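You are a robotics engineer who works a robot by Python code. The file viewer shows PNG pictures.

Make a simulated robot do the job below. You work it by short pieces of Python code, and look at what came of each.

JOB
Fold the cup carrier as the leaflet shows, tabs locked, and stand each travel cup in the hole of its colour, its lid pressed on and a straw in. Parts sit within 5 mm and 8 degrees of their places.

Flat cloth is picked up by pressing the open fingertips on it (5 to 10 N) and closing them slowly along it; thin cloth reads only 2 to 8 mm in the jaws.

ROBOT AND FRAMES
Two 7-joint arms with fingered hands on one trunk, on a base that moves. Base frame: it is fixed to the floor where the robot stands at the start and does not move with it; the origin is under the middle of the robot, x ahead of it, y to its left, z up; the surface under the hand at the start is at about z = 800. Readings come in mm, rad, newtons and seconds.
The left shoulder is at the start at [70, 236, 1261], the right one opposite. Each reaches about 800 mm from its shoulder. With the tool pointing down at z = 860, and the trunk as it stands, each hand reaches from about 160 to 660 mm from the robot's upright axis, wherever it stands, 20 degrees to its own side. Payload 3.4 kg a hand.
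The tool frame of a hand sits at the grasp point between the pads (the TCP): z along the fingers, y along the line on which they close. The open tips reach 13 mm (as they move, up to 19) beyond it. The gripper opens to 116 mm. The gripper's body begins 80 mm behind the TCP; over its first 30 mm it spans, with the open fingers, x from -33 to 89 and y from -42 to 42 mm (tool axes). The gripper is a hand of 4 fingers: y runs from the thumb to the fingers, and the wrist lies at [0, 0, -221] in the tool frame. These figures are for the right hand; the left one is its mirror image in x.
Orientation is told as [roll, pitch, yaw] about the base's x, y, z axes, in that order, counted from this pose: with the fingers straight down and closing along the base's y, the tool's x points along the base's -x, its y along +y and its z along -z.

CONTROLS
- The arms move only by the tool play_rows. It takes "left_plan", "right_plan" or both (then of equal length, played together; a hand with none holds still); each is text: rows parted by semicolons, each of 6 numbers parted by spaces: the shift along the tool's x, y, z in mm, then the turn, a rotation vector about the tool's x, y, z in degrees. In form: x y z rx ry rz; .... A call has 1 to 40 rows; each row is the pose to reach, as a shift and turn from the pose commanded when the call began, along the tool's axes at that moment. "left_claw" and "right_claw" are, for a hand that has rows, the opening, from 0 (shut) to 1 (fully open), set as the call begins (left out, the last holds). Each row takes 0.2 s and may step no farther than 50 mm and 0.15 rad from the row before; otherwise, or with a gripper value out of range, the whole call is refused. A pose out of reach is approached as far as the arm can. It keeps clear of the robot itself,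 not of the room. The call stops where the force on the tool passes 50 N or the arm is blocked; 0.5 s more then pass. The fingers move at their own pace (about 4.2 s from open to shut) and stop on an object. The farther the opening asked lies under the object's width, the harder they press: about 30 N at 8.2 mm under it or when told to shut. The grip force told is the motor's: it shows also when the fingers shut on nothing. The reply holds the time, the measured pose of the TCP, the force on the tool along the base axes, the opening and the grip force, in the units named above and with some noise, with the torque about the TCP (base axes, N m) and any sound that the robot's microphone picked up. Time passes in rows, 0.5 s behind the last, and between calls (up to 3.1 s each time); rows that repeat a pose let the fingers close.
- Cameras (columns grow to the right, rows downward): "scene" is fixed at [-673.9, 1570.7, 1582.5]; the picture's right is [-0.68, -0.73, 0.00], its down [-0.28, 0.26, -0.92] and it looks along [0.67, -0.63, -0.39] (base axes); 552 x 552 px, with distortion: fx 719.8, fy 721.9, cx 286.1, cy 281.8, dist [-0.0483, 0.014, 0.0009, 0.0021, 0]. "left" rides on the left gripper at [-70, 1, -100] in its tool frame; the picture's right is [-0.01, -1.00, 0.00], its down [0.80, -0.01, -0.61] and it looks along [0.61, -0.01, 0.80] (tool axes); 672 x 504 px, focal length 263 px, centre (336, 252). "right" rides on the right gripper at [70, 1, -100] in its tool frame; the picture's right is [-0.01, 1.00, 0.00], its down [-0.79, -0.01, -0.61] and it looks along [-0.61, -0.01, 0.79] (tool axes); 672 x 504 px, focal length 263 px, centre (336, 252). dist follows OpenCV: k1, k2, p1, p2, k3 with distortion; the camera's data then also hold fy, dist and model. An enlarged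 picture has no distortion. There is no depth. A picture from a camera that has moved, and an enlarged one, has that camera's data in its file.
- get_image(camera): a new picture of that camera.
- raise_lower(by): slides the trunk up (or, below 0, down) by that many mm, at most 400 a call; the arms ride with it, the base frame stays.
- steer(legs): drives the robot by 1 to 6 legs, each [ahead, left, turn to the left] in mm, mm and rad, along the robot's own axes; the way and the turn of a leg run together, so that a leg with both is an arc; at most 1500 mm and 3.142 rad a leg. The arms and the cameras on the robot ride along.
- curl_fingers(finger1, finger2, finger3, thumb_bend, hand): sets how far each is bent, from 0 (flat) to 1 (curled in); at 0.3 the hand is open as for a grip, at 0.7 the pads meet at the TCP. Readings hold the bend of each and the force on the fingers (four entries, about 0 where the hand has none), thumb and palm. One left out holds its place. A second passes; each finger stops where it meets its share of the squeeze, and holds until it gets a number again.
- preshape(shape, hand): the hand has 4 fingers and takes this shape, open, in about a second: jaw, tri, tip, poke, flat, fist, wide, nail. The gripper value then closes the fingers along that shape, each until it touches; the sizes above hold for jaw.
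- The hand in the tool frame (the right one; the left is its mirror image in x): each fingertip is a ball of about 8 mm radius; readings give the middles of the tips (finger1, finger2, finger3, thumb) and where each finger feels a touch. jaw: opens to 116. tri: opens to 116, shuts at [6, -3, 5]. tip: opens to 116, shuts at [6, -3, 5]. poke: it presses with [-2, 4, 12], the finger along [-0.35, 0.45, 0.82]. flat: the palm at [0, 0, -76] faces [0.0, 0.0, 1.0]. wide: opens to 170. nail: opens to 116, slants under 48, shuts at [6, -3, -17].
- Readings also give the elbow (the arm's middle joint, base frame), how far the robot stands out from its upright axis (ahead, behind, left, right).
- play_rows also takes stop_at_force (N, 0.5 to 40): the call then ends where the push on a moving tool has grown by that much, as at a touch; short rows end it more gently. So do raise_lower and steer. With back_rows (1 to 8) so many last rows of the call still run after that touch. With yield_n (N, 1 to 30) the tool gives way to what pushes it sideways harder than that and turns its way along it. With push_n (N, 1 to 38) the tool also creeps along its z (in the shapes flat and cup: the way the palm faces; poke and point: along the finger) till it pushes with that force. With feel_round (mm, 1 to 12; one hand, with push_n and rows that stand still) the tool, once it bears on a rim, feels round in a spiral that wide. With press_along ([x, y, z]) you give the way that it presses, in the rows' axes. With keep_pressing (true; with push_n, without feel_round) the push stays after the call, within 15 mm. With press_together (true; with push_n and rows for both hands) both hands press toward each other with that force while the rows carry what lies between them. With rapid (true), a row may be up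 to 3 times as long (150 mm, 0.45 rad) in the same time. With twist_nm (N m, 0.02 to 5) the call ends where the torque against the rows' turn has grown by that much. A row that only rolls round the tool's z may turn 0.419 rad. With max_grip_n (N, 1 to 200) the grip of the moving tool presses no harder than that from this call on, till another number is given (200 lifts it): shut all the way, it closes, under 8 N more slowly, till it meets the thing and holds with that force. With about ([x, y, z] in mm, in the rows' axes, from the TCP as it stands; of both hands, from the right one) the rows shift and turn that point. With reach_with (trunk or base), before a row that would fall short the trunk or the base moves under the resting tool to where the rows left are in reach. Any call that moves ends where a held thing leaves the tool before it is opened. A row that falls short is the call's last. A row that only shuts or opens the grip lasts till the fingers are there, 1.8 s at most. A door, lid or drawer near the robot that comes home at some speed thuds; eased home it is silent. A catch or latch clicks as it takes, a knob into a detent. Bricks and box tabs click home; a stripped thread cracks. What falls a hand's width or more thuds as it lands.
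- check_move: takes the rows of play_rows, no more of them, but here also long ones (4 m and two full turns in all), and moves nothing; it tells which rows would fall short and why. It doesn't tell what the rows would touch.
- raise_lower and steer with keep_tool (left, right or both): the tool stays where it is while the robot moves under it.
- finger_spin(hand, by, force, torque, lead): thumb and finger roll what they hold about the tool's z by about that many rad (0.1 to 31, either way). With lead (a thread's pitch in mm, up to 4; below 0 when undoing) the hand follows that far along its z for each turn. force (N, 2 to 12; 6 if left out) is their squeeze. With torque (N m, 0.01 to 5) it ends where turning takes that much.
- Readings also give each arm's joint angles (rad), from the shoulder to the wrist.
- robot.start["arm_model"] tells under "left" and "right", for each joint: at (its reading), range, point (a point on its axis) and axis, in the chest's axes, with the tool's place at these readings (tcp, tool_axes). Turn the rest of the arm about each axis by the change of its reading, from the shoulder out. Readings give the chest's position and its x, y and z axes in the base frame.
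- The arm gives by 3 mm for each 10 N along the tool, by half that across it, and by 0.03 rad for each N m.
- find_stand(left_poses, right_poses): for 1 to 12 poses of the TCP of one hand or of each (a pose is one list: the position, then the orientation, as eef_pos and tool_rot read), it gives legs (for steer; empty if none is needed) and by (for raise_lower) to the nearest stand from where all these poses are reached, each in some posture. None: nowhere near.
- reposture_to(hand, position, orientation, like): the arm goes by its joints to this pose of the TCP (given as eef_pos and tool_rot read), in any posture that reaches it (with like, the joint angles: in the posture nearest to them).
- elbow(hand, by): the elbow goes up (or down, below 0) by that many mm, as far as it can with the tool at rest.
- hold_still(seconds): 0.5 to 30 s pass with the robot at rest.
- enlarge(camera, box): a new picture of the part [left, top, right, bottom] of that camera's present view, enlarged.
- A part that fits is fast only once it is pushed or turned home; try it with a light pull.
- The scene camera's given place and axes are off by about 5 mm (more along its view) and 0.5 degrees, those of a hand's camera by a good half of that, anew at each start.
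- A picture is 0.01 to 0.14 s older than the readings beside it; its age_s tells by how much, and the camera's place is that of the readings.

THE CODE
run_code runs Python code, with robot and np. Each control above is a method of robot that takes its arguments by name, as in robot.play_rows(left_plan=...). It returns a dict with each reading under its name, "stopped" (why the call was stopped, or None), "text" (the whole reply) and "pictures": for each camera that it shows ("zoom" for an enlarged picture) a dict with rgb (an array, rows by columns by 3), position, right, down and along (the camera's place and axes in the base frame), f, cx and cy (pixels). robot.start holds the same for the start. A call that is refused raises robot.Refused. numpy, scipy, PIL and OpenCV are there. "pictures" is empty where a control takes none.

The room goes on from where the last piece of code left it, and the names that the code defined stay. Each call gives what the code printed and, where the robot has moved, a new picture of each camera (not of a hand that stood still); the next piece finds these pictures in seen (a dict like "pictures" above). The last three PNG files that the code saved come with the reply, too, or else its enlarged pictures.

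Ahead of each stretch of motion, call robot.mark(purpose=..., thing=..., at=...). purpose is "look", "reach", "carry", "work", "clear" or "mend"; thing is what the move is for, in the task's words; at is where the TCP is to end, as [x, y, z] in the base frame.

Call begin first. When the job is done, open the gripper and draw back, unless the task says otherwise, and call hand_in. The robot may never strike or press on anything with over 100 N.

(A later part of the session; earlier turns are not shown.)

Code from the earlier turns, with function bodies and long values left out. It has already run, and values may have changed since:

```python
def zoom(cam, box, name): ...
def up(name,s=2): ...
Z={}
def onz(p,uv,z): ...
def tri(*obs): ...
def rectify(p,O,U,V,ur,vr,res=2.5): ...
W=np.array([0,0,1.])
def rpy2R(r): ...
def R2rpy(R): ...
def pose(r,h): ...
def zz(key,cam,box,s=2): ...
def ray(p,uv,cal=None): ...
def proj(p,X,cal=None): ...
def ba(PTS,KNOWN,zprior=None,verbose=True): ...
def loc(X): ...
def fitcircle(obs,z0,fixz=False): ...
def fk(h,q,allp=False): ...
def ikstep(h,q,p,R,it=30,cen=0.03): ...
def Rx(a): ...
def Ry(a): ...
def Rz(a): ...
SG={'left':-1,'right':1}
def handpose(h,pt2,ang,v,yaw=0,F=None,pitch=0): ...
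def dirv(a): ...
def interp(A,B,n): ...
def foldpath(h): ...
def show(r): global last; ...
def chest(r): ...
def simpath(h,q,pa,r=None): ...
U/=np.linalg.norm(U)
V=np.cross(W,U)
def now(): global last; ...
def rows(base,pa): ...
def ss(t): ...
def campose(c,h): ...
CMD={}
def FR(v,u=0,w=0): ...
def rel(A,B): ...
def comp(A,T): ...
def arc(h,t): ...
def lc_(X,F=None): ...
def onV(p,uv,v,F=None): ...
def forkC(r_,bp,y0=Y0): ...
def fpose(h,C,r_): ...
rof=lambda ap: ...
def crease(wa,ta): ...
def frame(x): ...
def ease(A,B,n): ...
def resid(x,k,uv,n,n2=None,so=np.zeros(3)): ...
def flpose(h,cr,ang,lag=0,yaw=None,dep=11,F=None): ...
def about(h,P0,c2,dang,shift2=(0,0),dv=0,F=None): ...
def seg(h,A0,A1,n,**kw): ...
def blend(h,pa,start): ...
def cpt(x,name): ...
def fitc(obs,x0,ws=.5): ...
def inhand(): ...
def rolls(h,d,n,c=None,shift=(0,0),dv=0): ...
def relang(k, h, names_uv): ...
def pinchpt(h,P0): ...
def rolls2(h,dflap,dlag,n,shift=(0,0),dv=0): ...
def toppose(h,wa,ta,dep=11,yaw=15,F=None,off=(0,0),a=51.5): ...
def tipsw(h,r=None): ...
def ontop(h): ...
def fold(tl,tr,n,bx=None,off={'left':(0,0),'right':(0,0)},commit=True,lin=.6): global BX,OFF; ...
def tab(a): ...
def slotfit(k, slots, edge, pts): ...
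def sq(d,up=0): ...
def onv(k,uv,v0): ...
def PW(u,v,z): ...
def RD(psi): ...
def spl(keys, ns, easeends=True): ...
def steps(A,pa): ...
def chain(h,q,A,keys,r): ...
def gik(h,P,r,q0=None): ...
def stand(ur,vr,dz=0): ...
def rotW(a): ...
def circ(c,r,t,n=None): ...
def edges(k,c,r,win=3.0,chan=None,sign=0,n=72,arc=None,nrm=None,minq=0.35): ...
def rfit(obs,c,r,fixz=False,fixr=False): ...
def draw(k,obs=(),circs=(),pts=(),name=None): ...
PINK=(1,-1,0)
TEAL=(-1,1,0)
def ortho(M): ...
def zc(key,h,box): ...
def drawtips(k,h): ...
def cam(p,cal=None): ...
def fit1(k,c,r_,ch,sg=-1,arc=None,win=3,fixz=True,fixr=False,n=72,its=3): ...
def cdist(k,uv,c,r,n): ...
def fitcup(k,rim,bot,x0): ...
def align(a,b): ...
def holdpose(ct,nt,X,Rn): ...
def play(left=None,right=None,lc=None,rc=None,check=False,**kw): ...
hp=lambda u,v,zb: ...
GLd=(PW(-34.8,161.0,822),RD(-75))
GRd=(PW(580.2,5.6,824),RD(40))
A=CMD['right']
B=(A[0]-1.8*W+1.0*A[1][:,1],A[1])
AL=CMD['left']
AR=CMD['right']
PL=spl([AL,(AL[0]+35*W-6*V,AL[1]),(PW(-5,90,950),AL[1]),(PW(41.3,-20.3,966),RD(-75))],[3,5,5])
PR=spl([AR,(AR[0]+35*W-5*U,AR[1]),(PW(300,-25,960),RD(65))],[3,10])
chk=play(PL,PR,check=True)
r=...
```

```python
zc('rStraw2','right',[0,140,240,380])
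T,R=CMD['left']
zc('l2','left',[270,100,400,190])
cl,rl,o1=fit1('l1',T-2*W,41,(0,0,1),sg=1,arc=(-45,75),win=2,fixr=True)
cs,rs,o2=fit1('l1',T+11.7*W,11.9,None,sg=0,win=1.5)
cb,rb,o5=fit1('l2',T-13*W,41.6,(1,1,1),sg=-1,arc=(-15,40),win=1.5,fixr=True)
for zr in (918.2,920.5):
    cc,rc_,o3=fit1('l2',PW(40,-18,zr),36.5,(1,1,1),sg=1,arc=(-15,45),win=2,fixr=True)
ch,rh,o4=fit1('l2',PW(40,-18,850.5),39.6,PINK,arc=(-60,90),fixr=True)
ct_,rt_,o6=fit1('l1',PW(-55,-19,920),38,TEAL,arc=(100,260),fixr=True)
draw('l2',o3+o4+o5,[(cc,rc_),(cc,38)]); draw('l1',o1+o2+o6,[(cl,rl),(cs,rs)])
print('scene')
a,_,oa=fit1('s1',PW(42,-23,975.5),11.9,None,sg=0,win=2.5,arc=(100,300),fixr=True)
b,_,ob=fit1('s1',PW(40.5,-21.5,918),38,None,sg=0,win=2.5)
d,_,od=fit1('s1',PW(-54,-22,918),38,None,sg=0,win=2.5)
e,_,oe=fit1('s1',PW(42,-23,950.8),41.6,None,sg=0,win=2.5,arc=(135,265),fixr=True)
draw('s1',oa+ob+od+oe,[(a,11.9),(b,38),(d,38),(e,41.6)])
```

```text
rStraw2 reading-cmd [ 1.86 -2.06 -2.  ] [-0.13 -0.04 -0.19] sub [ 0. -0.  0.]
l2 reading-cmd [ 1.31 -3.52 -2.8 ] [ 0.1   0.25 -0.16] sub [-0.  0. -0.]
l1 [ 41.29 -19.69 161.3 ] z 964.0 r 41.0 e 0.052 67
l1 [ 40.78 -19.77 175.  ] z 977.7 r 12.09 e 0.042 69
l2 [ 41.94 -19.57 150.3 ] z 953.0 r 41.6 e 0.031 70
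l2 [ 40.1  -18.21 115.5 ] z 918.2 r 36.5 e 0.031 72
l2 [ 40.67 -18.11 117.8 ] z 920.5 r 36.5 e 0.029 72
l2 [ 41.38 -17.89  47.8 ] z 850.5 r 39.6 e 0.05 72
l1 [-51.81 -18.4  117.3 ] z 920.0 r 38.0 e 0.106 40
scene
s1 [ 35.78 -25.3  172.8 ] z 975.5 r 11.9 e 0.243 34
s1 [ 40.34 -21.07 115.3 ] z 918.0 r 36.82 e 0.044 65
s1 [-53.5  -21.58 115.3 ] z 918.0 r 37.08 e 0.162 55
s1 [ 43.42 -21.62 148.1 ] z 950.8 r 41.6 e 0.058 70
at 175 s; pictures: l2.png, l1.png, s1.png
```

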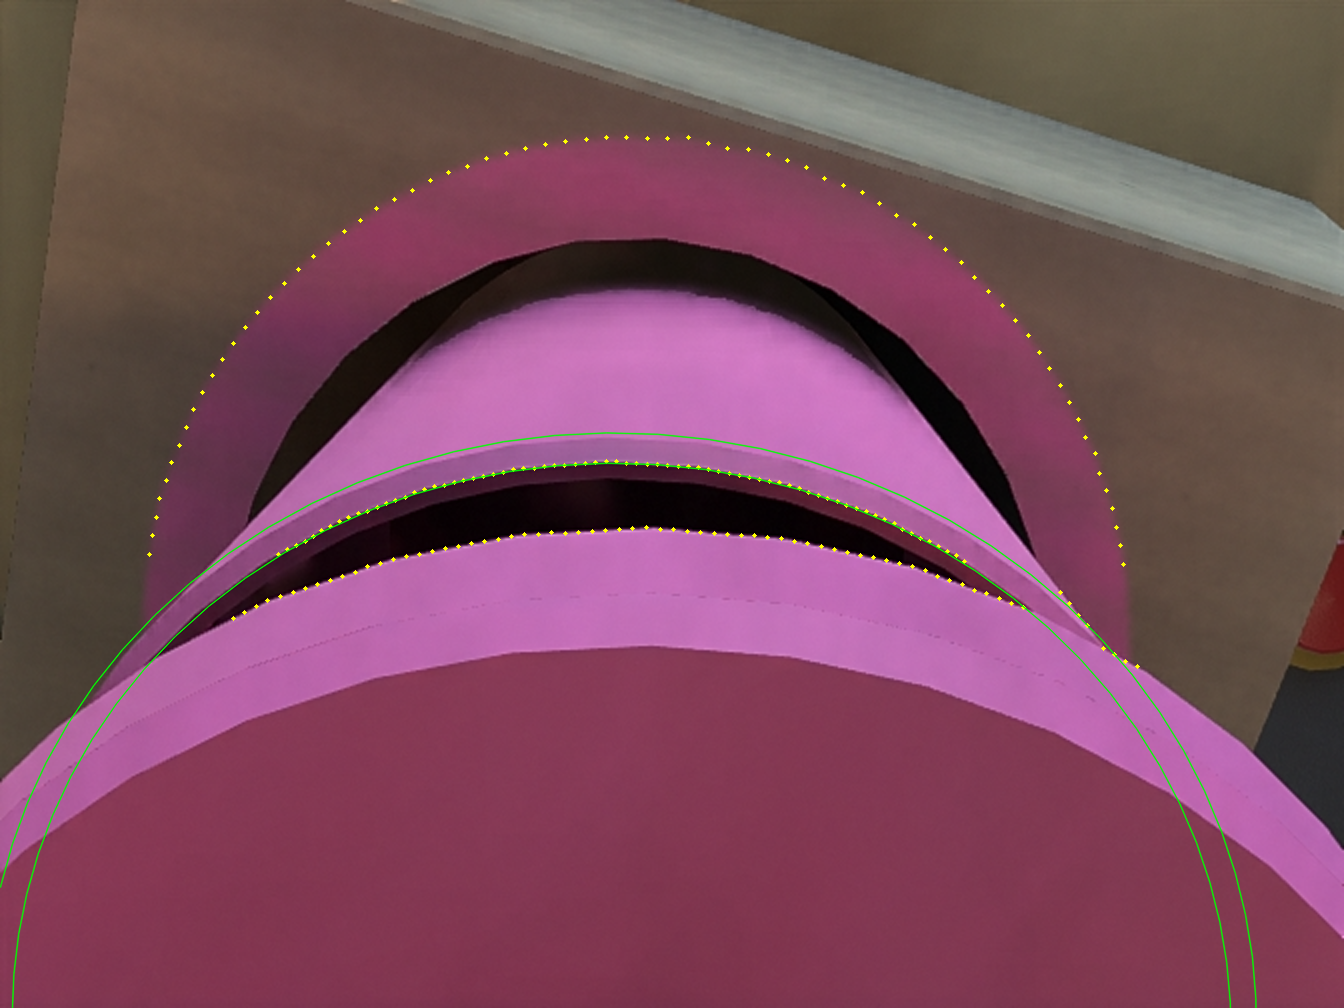

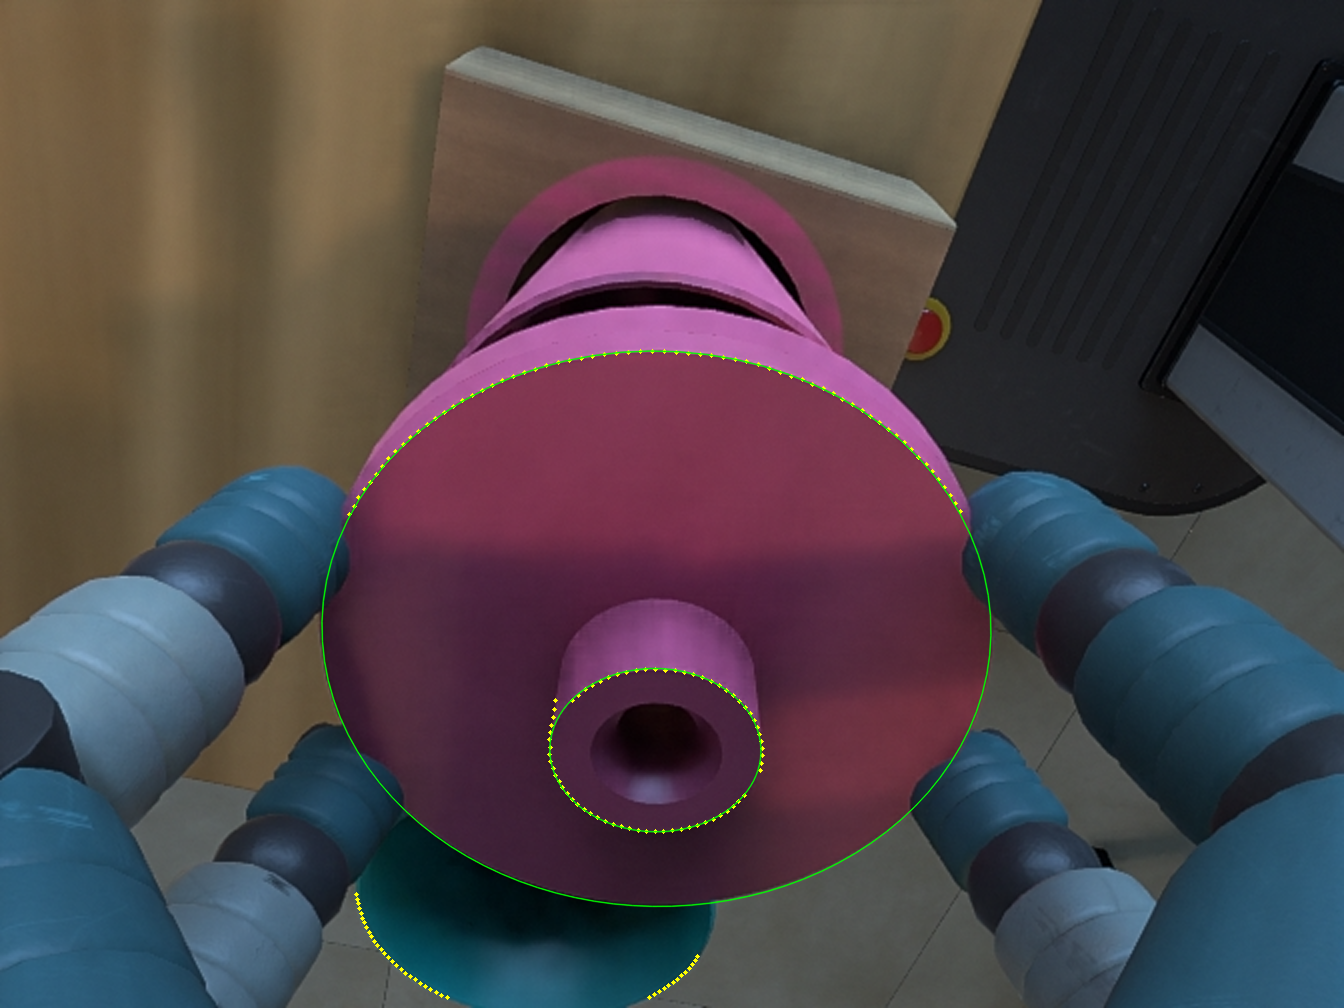

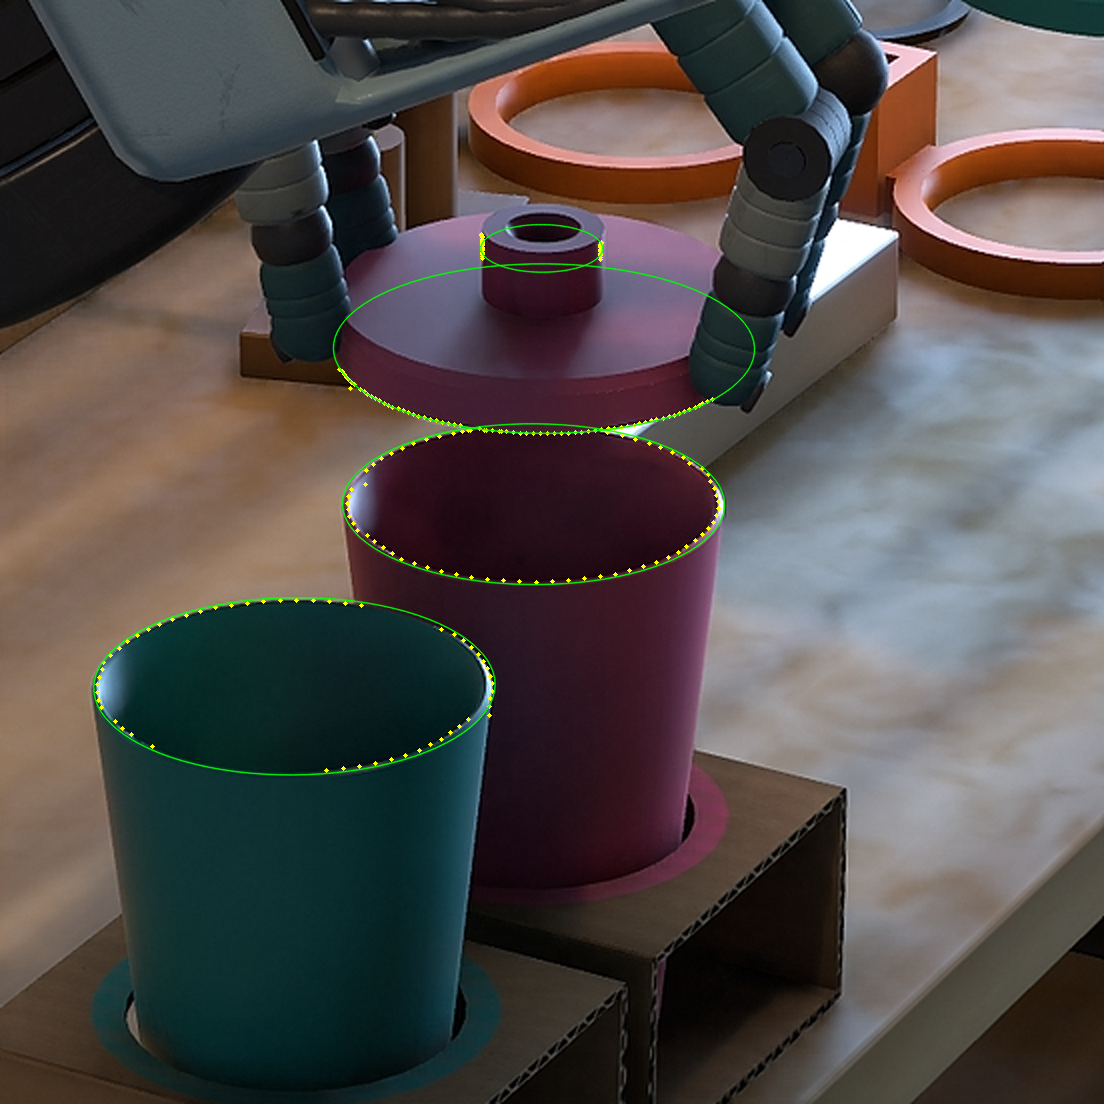

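```python
RINGOFF=cc[:2]-ch[:2]; LIDOFF=(0.5*(cl+cb)-T)[:2]; CUPS={'pink':b,'teal':d}
A=CMD['left']; B=(A[0]-1.0*U+1.3*V-31*W,A[1])
r=play(ease(A,B,5),stop_at_force=4)
zc('l2','left',[266,95,406,195]); zz('s1','scene',[250,270,350,370])
ch2,_,o4=fit1('l2',ch-1.0*W,39.6,PINK,arc=(-40,70),fixr=True); draw('l2',o4)
dd=np.r_[ch2[:2]+RINGOFF-(CMD['left'][0][:2]+LIDOFF),0]; print('needed shift',dd@U,dd@V)
zl=pose(r,'left')[0][2]-13
e,_,oe=fit1('s1',PW(41,-21,zl),41.6,None,sg=0,win=2.5,arc=(135,265),fixr=True); SH=np.array(Z['s1']['right']); print('scene lateral',(e-b)@SH)
draw('s1',oe,[(np.r_[b[:2],zl],41.6),(np.r_[b[:2],zl+24.7],12)])
```

```text
t 177.3 stopped None base [1.8, 456.5, 0.282] chest [7.9, 455.4, 1259.8]
left uvw [ 39.56 -21.6  132.1 ] F [-0.78  0.54  0.  ] M [0.03 0.01 0.03] w 66.8 g 19.8 [18.5, 17.9, 18.1, 0.0, 17.5, 0.0] q [1.038, 0.34, -1.379, 1.857, 1.086, -1.707, 1.698]
right uvw [301.47 -26.21 156.5 ] F [ 0.28  0.23 -0.4 ] M [ 0.02 -0.01 -0.02] w 68.4 g 20.2 [16.5, 17.1, 16.0, 0.1, 17.8, 0.0] q [0.869, 1.236, -1.098, 2.234, 1.278, -1.548, -1.758]
left_touch [[-17.2, 38.2, 4.4], [16.0, 37.3, 5.1], [17.4, -36.5, 5.6], [-17.3, -36.6, 5.0]]
right_touch [[15.8, 38.1, 7.1], [-18.1, 37.3, 5.8], [-15.3, -38.2, 5.1], [18.0, -38.1, 6.5]]
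left joints allow a turn about the tool's z of [4.712, -1.571]
left err [-0.74 -2.6  -0.2 ] [ 0.05  0.25 -0.14]
l2 reading-cmd [ 0.14 -1.57 -1.5 ] [ 0.13  0.3  -0.1 ] sub [-0.  0. -0.]
l2 [ 42.03 -19.42  46.8 ] z 849.5 r 39.6 e 0.047 72
needed shift 0.7041743046402649 -1.306775640551345
s1 [ 38.12 -20.87 119.1 ] z 921.8 r 41.6 e 0.051 61
scene lateral -1.2950172963073652
at 177 s; pictures: scene, left, l2.png, s1.png
```

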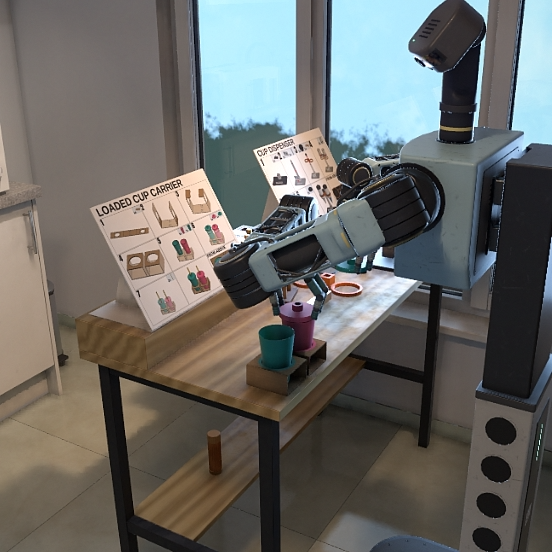

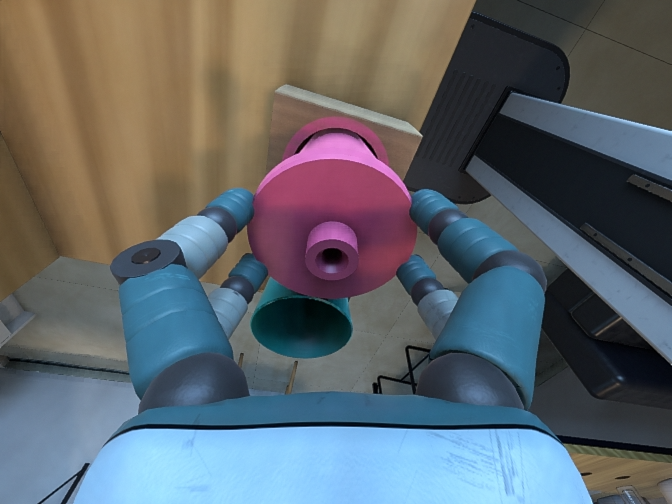

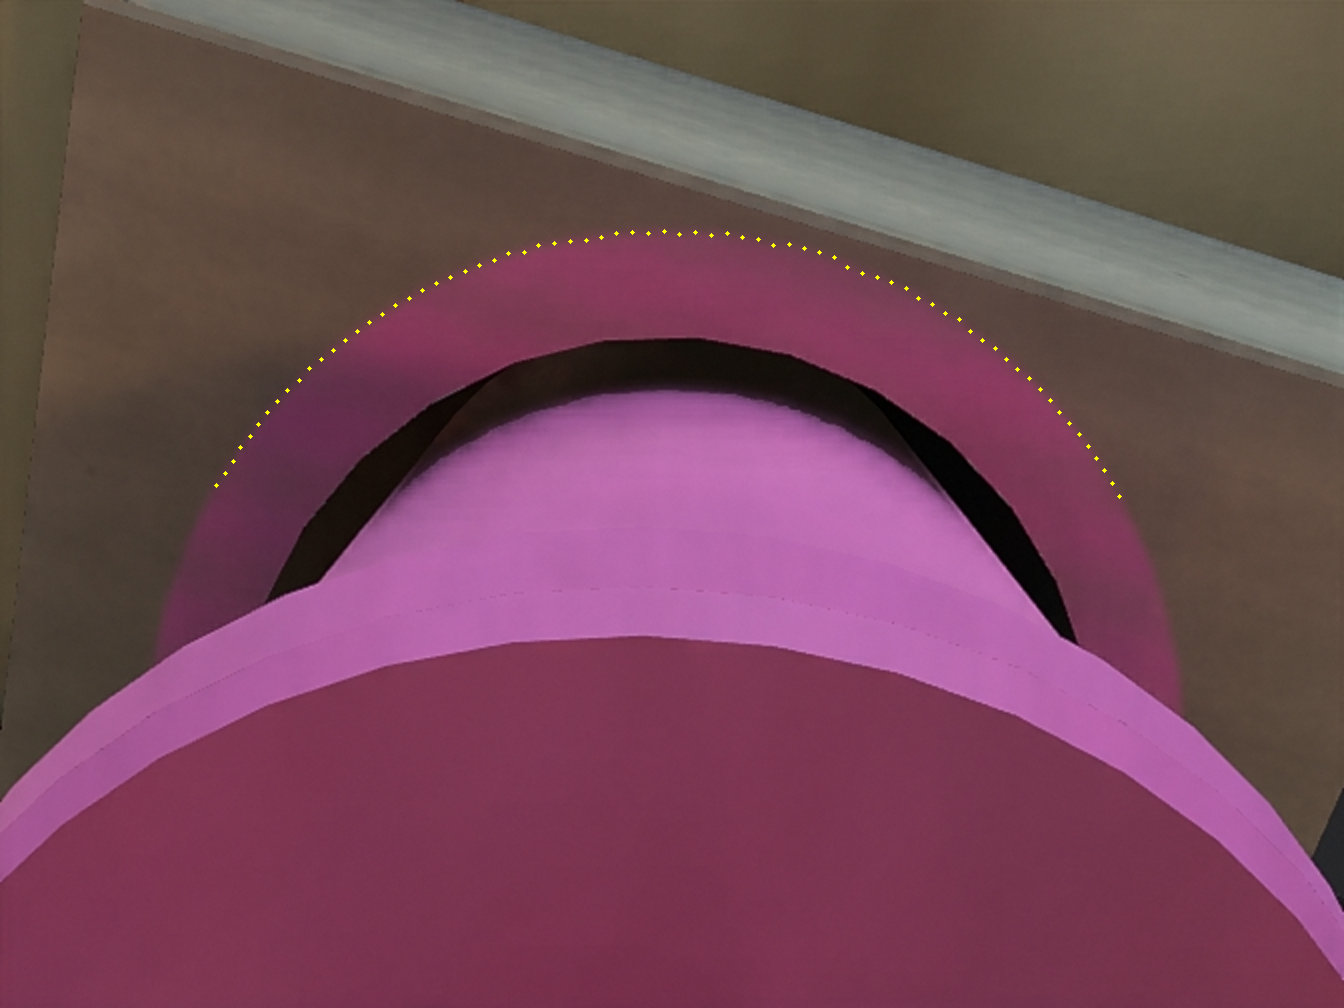

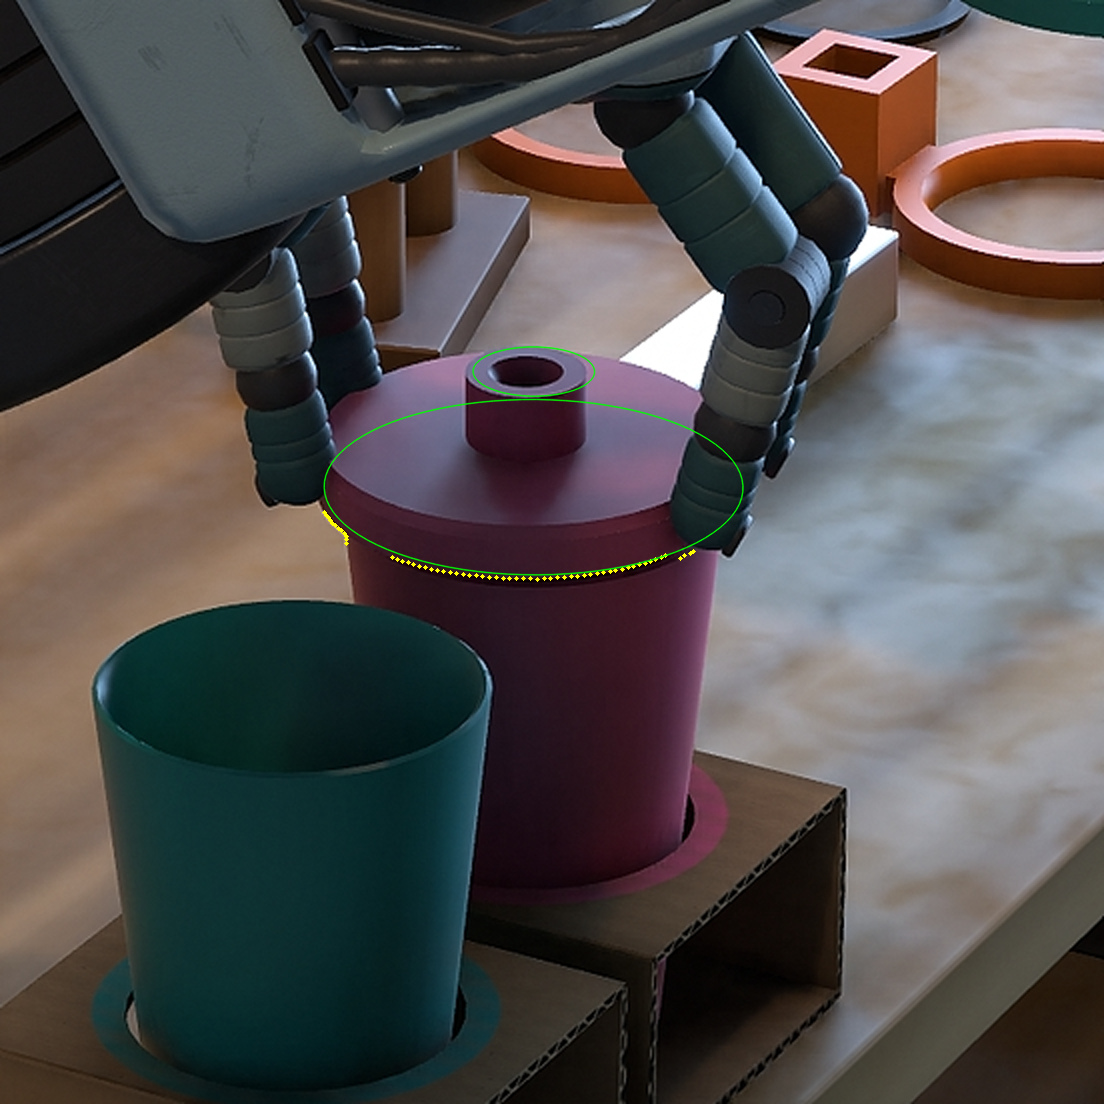

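```python
A=CMD['left']; B=(A[0]+0.6*U-1.1*V-0.8*W,A[1]); Cc=(B[0]-13*W,A[1])
robot.mark(purpose='work',thing='pink lid',at=[float(x) for x in PW(40.4,-21.2,923)])
r=play([B]+interp(B,Cc,7),stop_at_force=5)
print(r['left_fingertips'])
def lidcheck(h,col,chn,arc):
    zc('l2',h,[266,95,406,195]); zz('s1','scene',[240,270,340,370]); b=CUPS[col]
    ch2,_,o4=fit1('l2',np.r_[ch[:2],849.5],39.6,chn,arc=arc,fixr=True); draw('l2',o4)
    dd=np.r_[ch2[:2]+RINGOFF-(CMD[h][0][:2]+LIDOFF),0]; print('needed shift',dd@U,dd@V)
    zl=pose(last,h)[0][2]-13; print('lid bottom z',zl)
    draw('s1',[],[(np.r_[b[:2],zl],41.6),(np.r_[b[:2],zl+24.7],12)])
lidcheck('left','pink',PINK,(-30,60))
```

```text
t 179.6 stopped stopped in row 8 (left hand): the force on the tool changed by as much as was asked; the commanded pose now lies on the row's line, as far along as the tool got base [1.8, 456.5, 0.282] chest [7.9, 455.3, 1259.7]
left uvw [ 39.31 -21.74 121.8 ] F [-0.28 -0.23  1.2 ] M [-0.04  0.02 -0.01] w 66.7 g 20.0 [19.5, 19.2, 19.9, 0.1, 19.0, 0.1] q [1.023, 0.337, -1.393, 1.847, 1.065, -1.689, 1.695]
right uvw [301.4  -26.09 156.4 ] F [-0.55 -0.46  0.2 ] M [-0.03 -0.    0.02] w 68.3 g 19.8 [16.4, 17.4, 16.1, 0.1, 18.2, 0.1] q [0.869, 1.236, -1.098, 2.232, 1.278, -1.548, -1.758]
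left_touch [[-17.3, 38.5, 4.9], [16.2, 37.9, 5.2], [16.8, -37.6, 5.3], [-17.9, -36.6, 5.3]]
right_touch [[16.7, 37.9, 6.1], [-17.9, 37.9, 5.5], [-16.2, -39.0, 5.2], [18.5, -38.1, 5.8]]
left joints allow a turn about the tool's z of [4.712, -1.571]
stopped in row 8 (left hand) the force on the tool changed by as much as was asked; the commanded pose now lies on the row's line, as far along as the tool got
left err [-1.59 -1.64  3.3 ] [ 0.05  0.25 -0.14]
[[-18.4, 42.6, 4.8], [19.2, 42.9, 5.3], [18.6, -41.1, 4.8], [-19.2, -41.2, 4.3]]
l2 reading-cmd [ 1.18 -3.04 -1.1 ] [ 0.13  0.33 -0.16] sub [0. 0. 0.]
l2 [ 41.71 -18.94  46.8 ] z 849.5 r 39.6 e 0.052 72
needed shift -0.2178313284727521 0.2685768720673636
lid bottom z 911.5
at 180 s; pictures: scene, left, l2.png, s1.png
```

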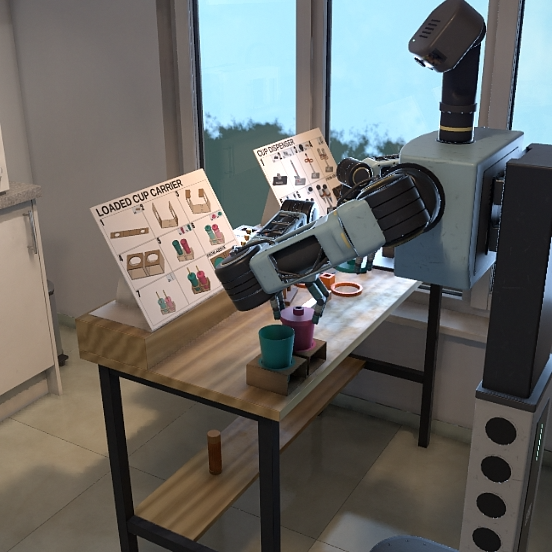

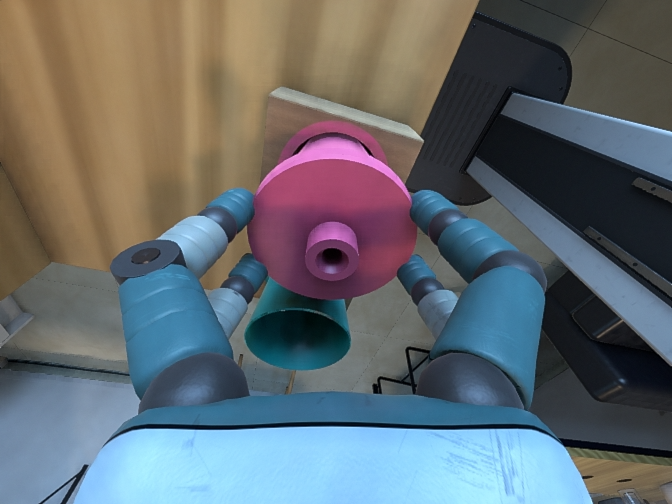

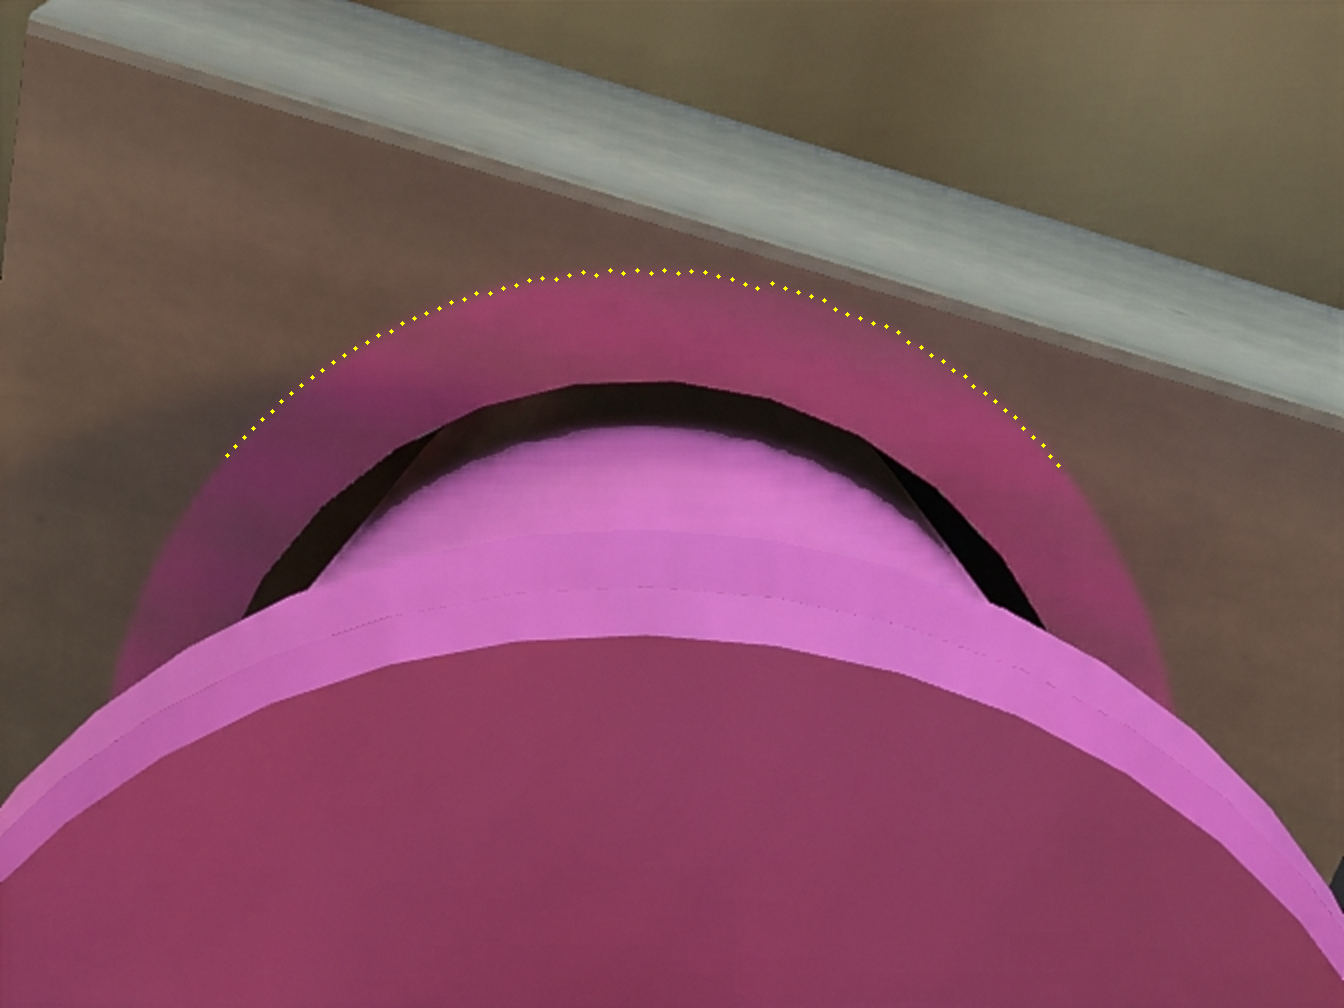

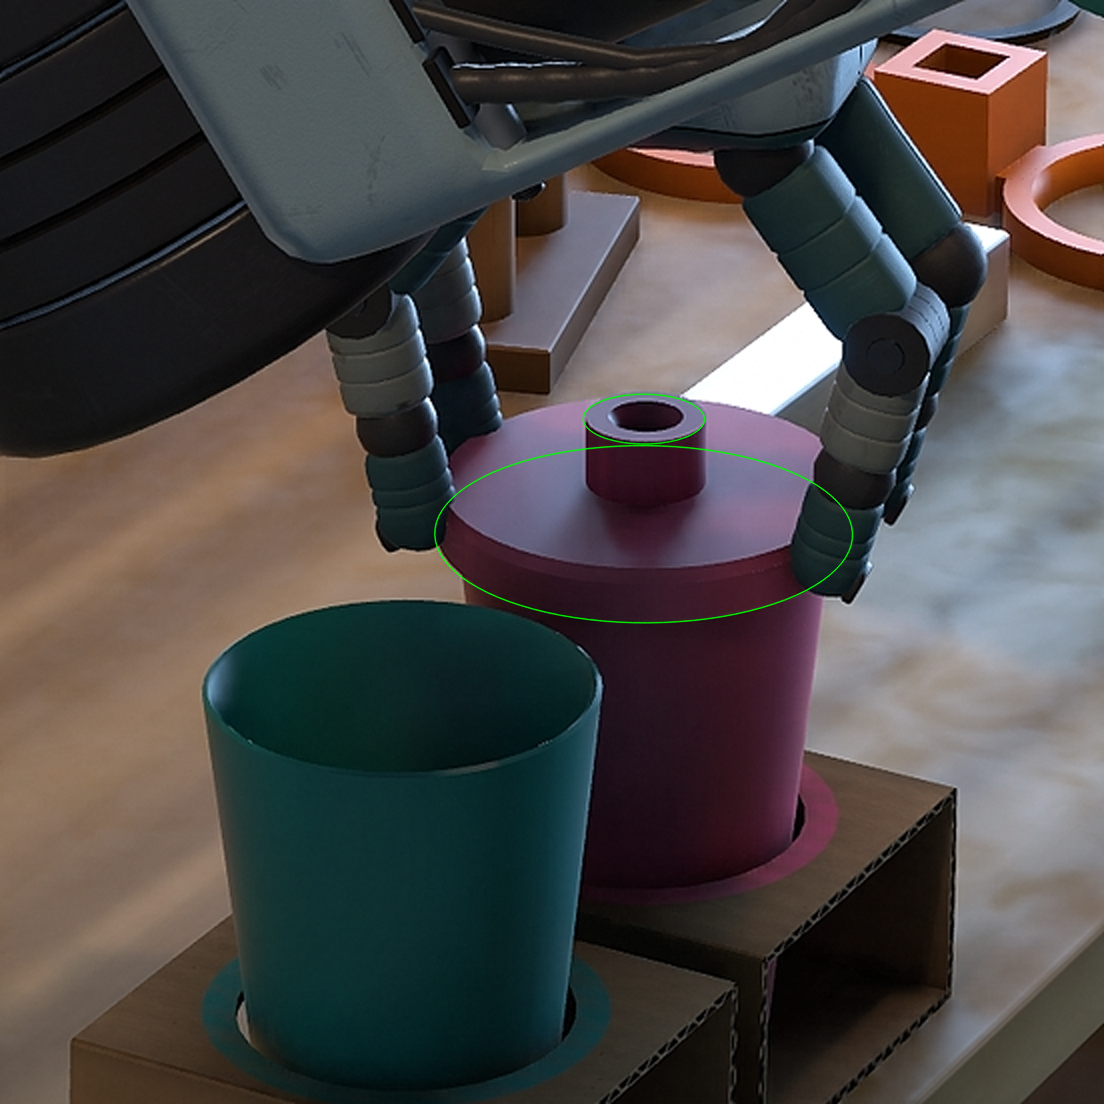

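```python
A0=CMD['left']
r=play([A0]*7,push_n=25)
print(r['left_fingertips'])
lidcheck('left','pink',PINK,(-30,60))
```

```text
t 181.7 stopped None base [1.8, 456.5, 0.282] chest [3.9, 454.5, 1261.3]
left uvw [ 41.27 -20.76 118.5 ] F [-1.82 -0.5  25.6 ] M [-0.05  0.06 -0.03] w 66.4 g 20.2 [20.1, 20.2, 20.8, 0.0, 19.6, 0.0] q [1.016, 0.335, -1.396, 1.834, 1.056, -1.679, 1.686]
right uvw [300.36 -27.13 155.8 ] F [-0.83  0.35 -1.  ] M [-0.02  0.01  0.03] w 68.3 g 19.8 [16.3, 17.4, 16.2, 0.1, 18.2, 0.0] q [0.869, 1.232, -1.1, 2.227, 1.278, -1.548, -1.761]
left_mean force [-0.22, 1.25, 19.02]
left_touch [[-17.1, 39.7, 4.8], [16.1, 38.0, 4.4], [16.9, -36.1, 3.7], [-17.1, -37.1, 3.6]]
right_mean force [0.17, 0.02, -0.15]
right_touch [[16.4, 38.2, 5.9], [-17.9, 38.2, 6.1], [-15.5, -37.4, 5.3], [17.4, -37.6, 6.4]]
left joints allow a turn about the tool's z of [4.712, -1.571]
heard snap
left err [ 0.37 -0.66 -3.3 ] [ 0.24  0.   -0.14]
[[-18.4, 42.6, 4.8], [19.2, 42.9, 5.3], [18.8, -41.0, 3.9], [-19.2, -41.2, 4.3]]
l2 reading-cmd [ 1.07 -2.7  -0.6 ] [ 0.34  0.17 -0.18] sub [-0.  0.  0.]
l2 [ 41.49 -19.24  46.8 ] z 849.5 r 39.6 e 0.05 72
needed shift -0.44103481926016014 -0.03300637778998654
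lid bottom z 908.2
at 182 s; pictures: scene, left, l2.png, s1.png
```

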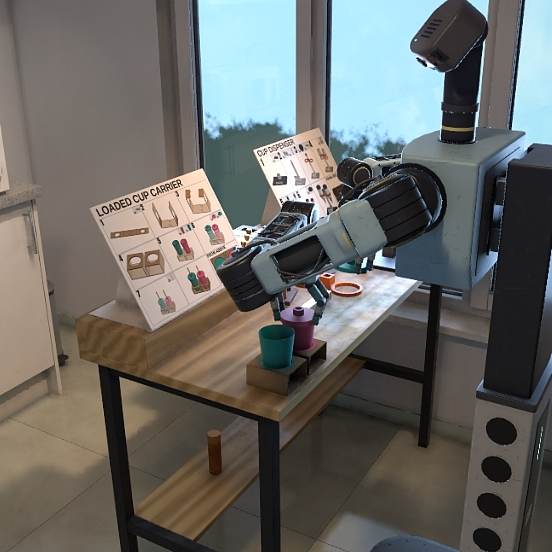

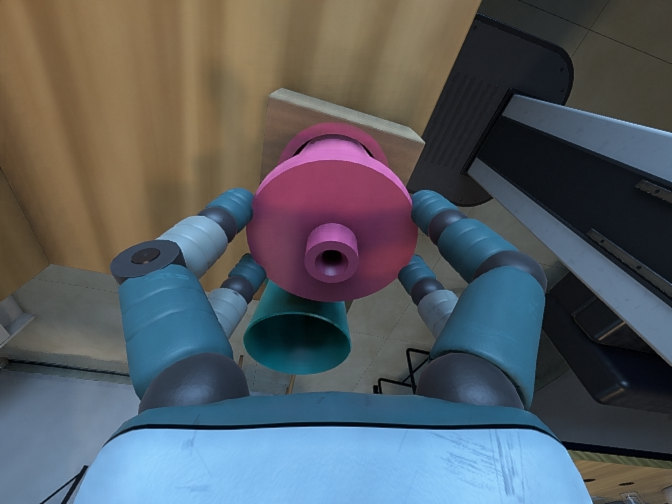

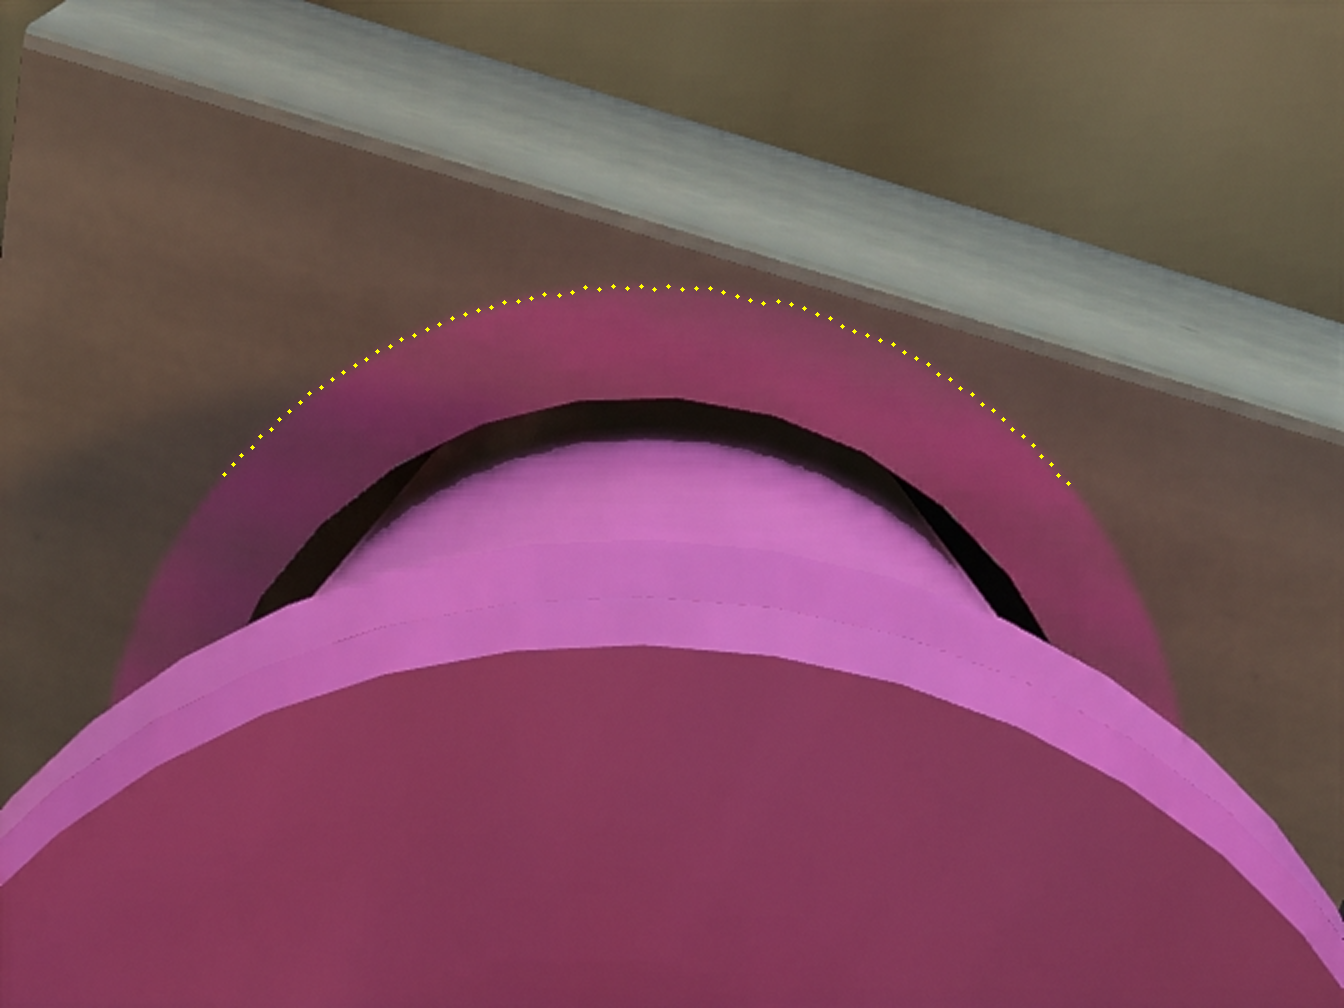

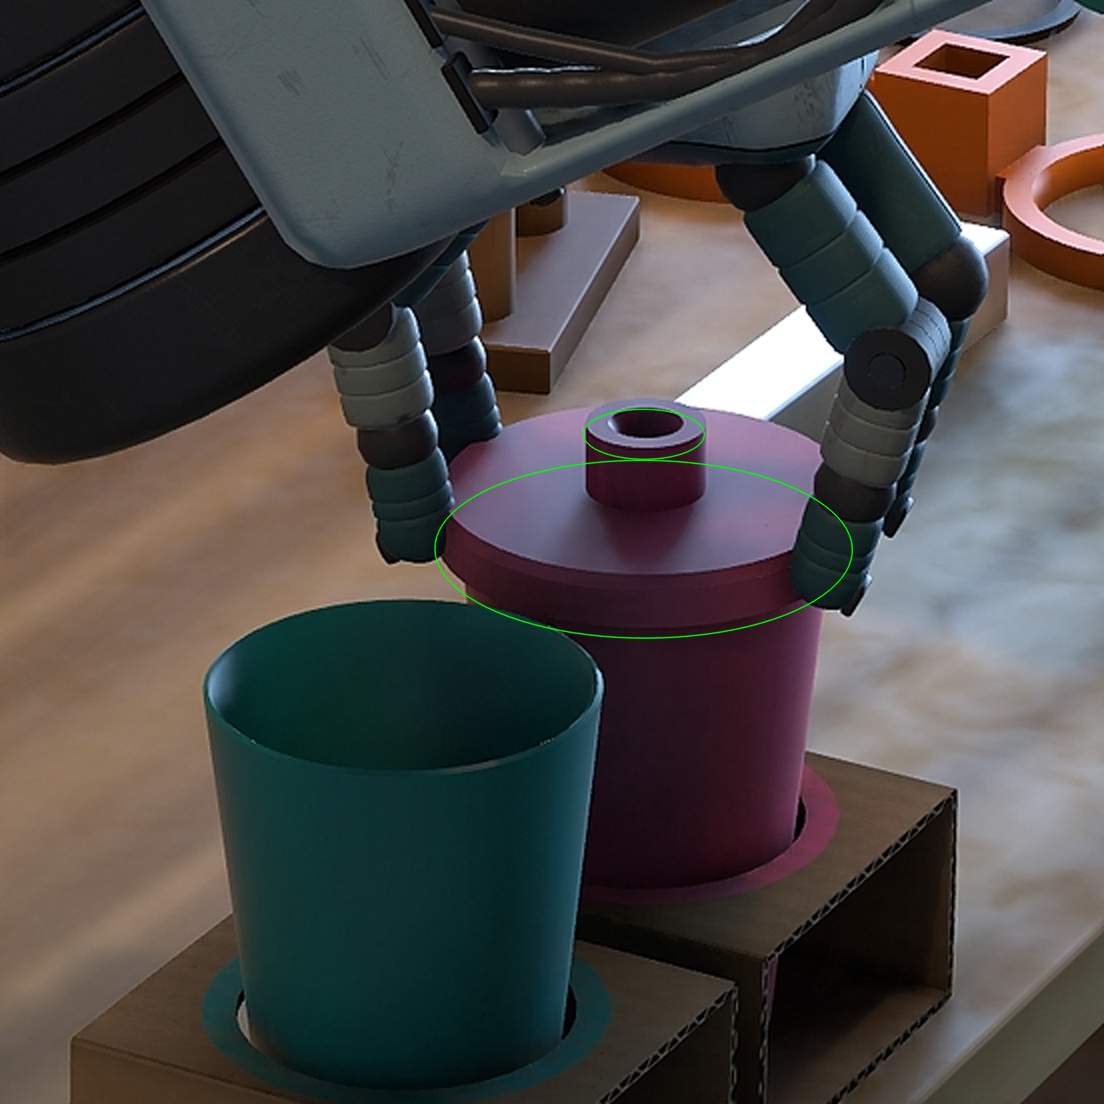

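```python
zz('sA1','scene',[275,315,335,375])
A=CMD['left']; B=(A[0]+7*W,A[1])
r=play(interp(A,B,3))
zz('sA2','scene',[275,315,335,375]); zc('l2','left',[266,95,406,195])
```

```text
t 183.0 stopped None base [1.8, 456.5, 0.282] chest [7.0, 455.4, 1260.8]
left uvw [ 40.55 -23.88 118.9 ] F [0.47 1.22 7.9 ] M [0.1  0.04 0.02] w 66.4 g 19.6 [20.6, 20.1, 19.9, 0.0, 19.4, 0.0] q [1.016, 0.337, -1.395, 1.848, 1.056, -1.686, 1.696]
right uvw [300.92 -24.9  156.7 ] F [ 0.25  0.13 -0.4 ] M [0. 0. 0.] w 68.3 g 19.9 [16.5, 17.4, 16.1, 0.0, 18.2, 0.0] q [0.869, 1.236, -1.098, 2.232, 1.279, -1.548, -1.758]
left_touch [[-16.9, 39.2, 4.9], [15.6, 38.3, 4.8], [17.7, -36.0, 4.0], [-16.4, -37.7, 3.8]]
right_touch [[16.8, 38.3, 5.7], [-17.9, 37.5, 6.4], [-16.3, -37.6, 5.5], [17.3, -38.1, 5.9]]
left joints allow a turn about the tool's z of [4.712, -1.571]
left err [-0.35 -3.78 -6.6 ] [ 0.32  0.14 -0.14]
l2 reading-cmd [ 2.   -3.81 -7.1 ] [ 0.33  0.33 -0.09] sub [0. 0. 0.]
at 183 s; pictures: scene, sA1.png, sA2.png, l2.png
```

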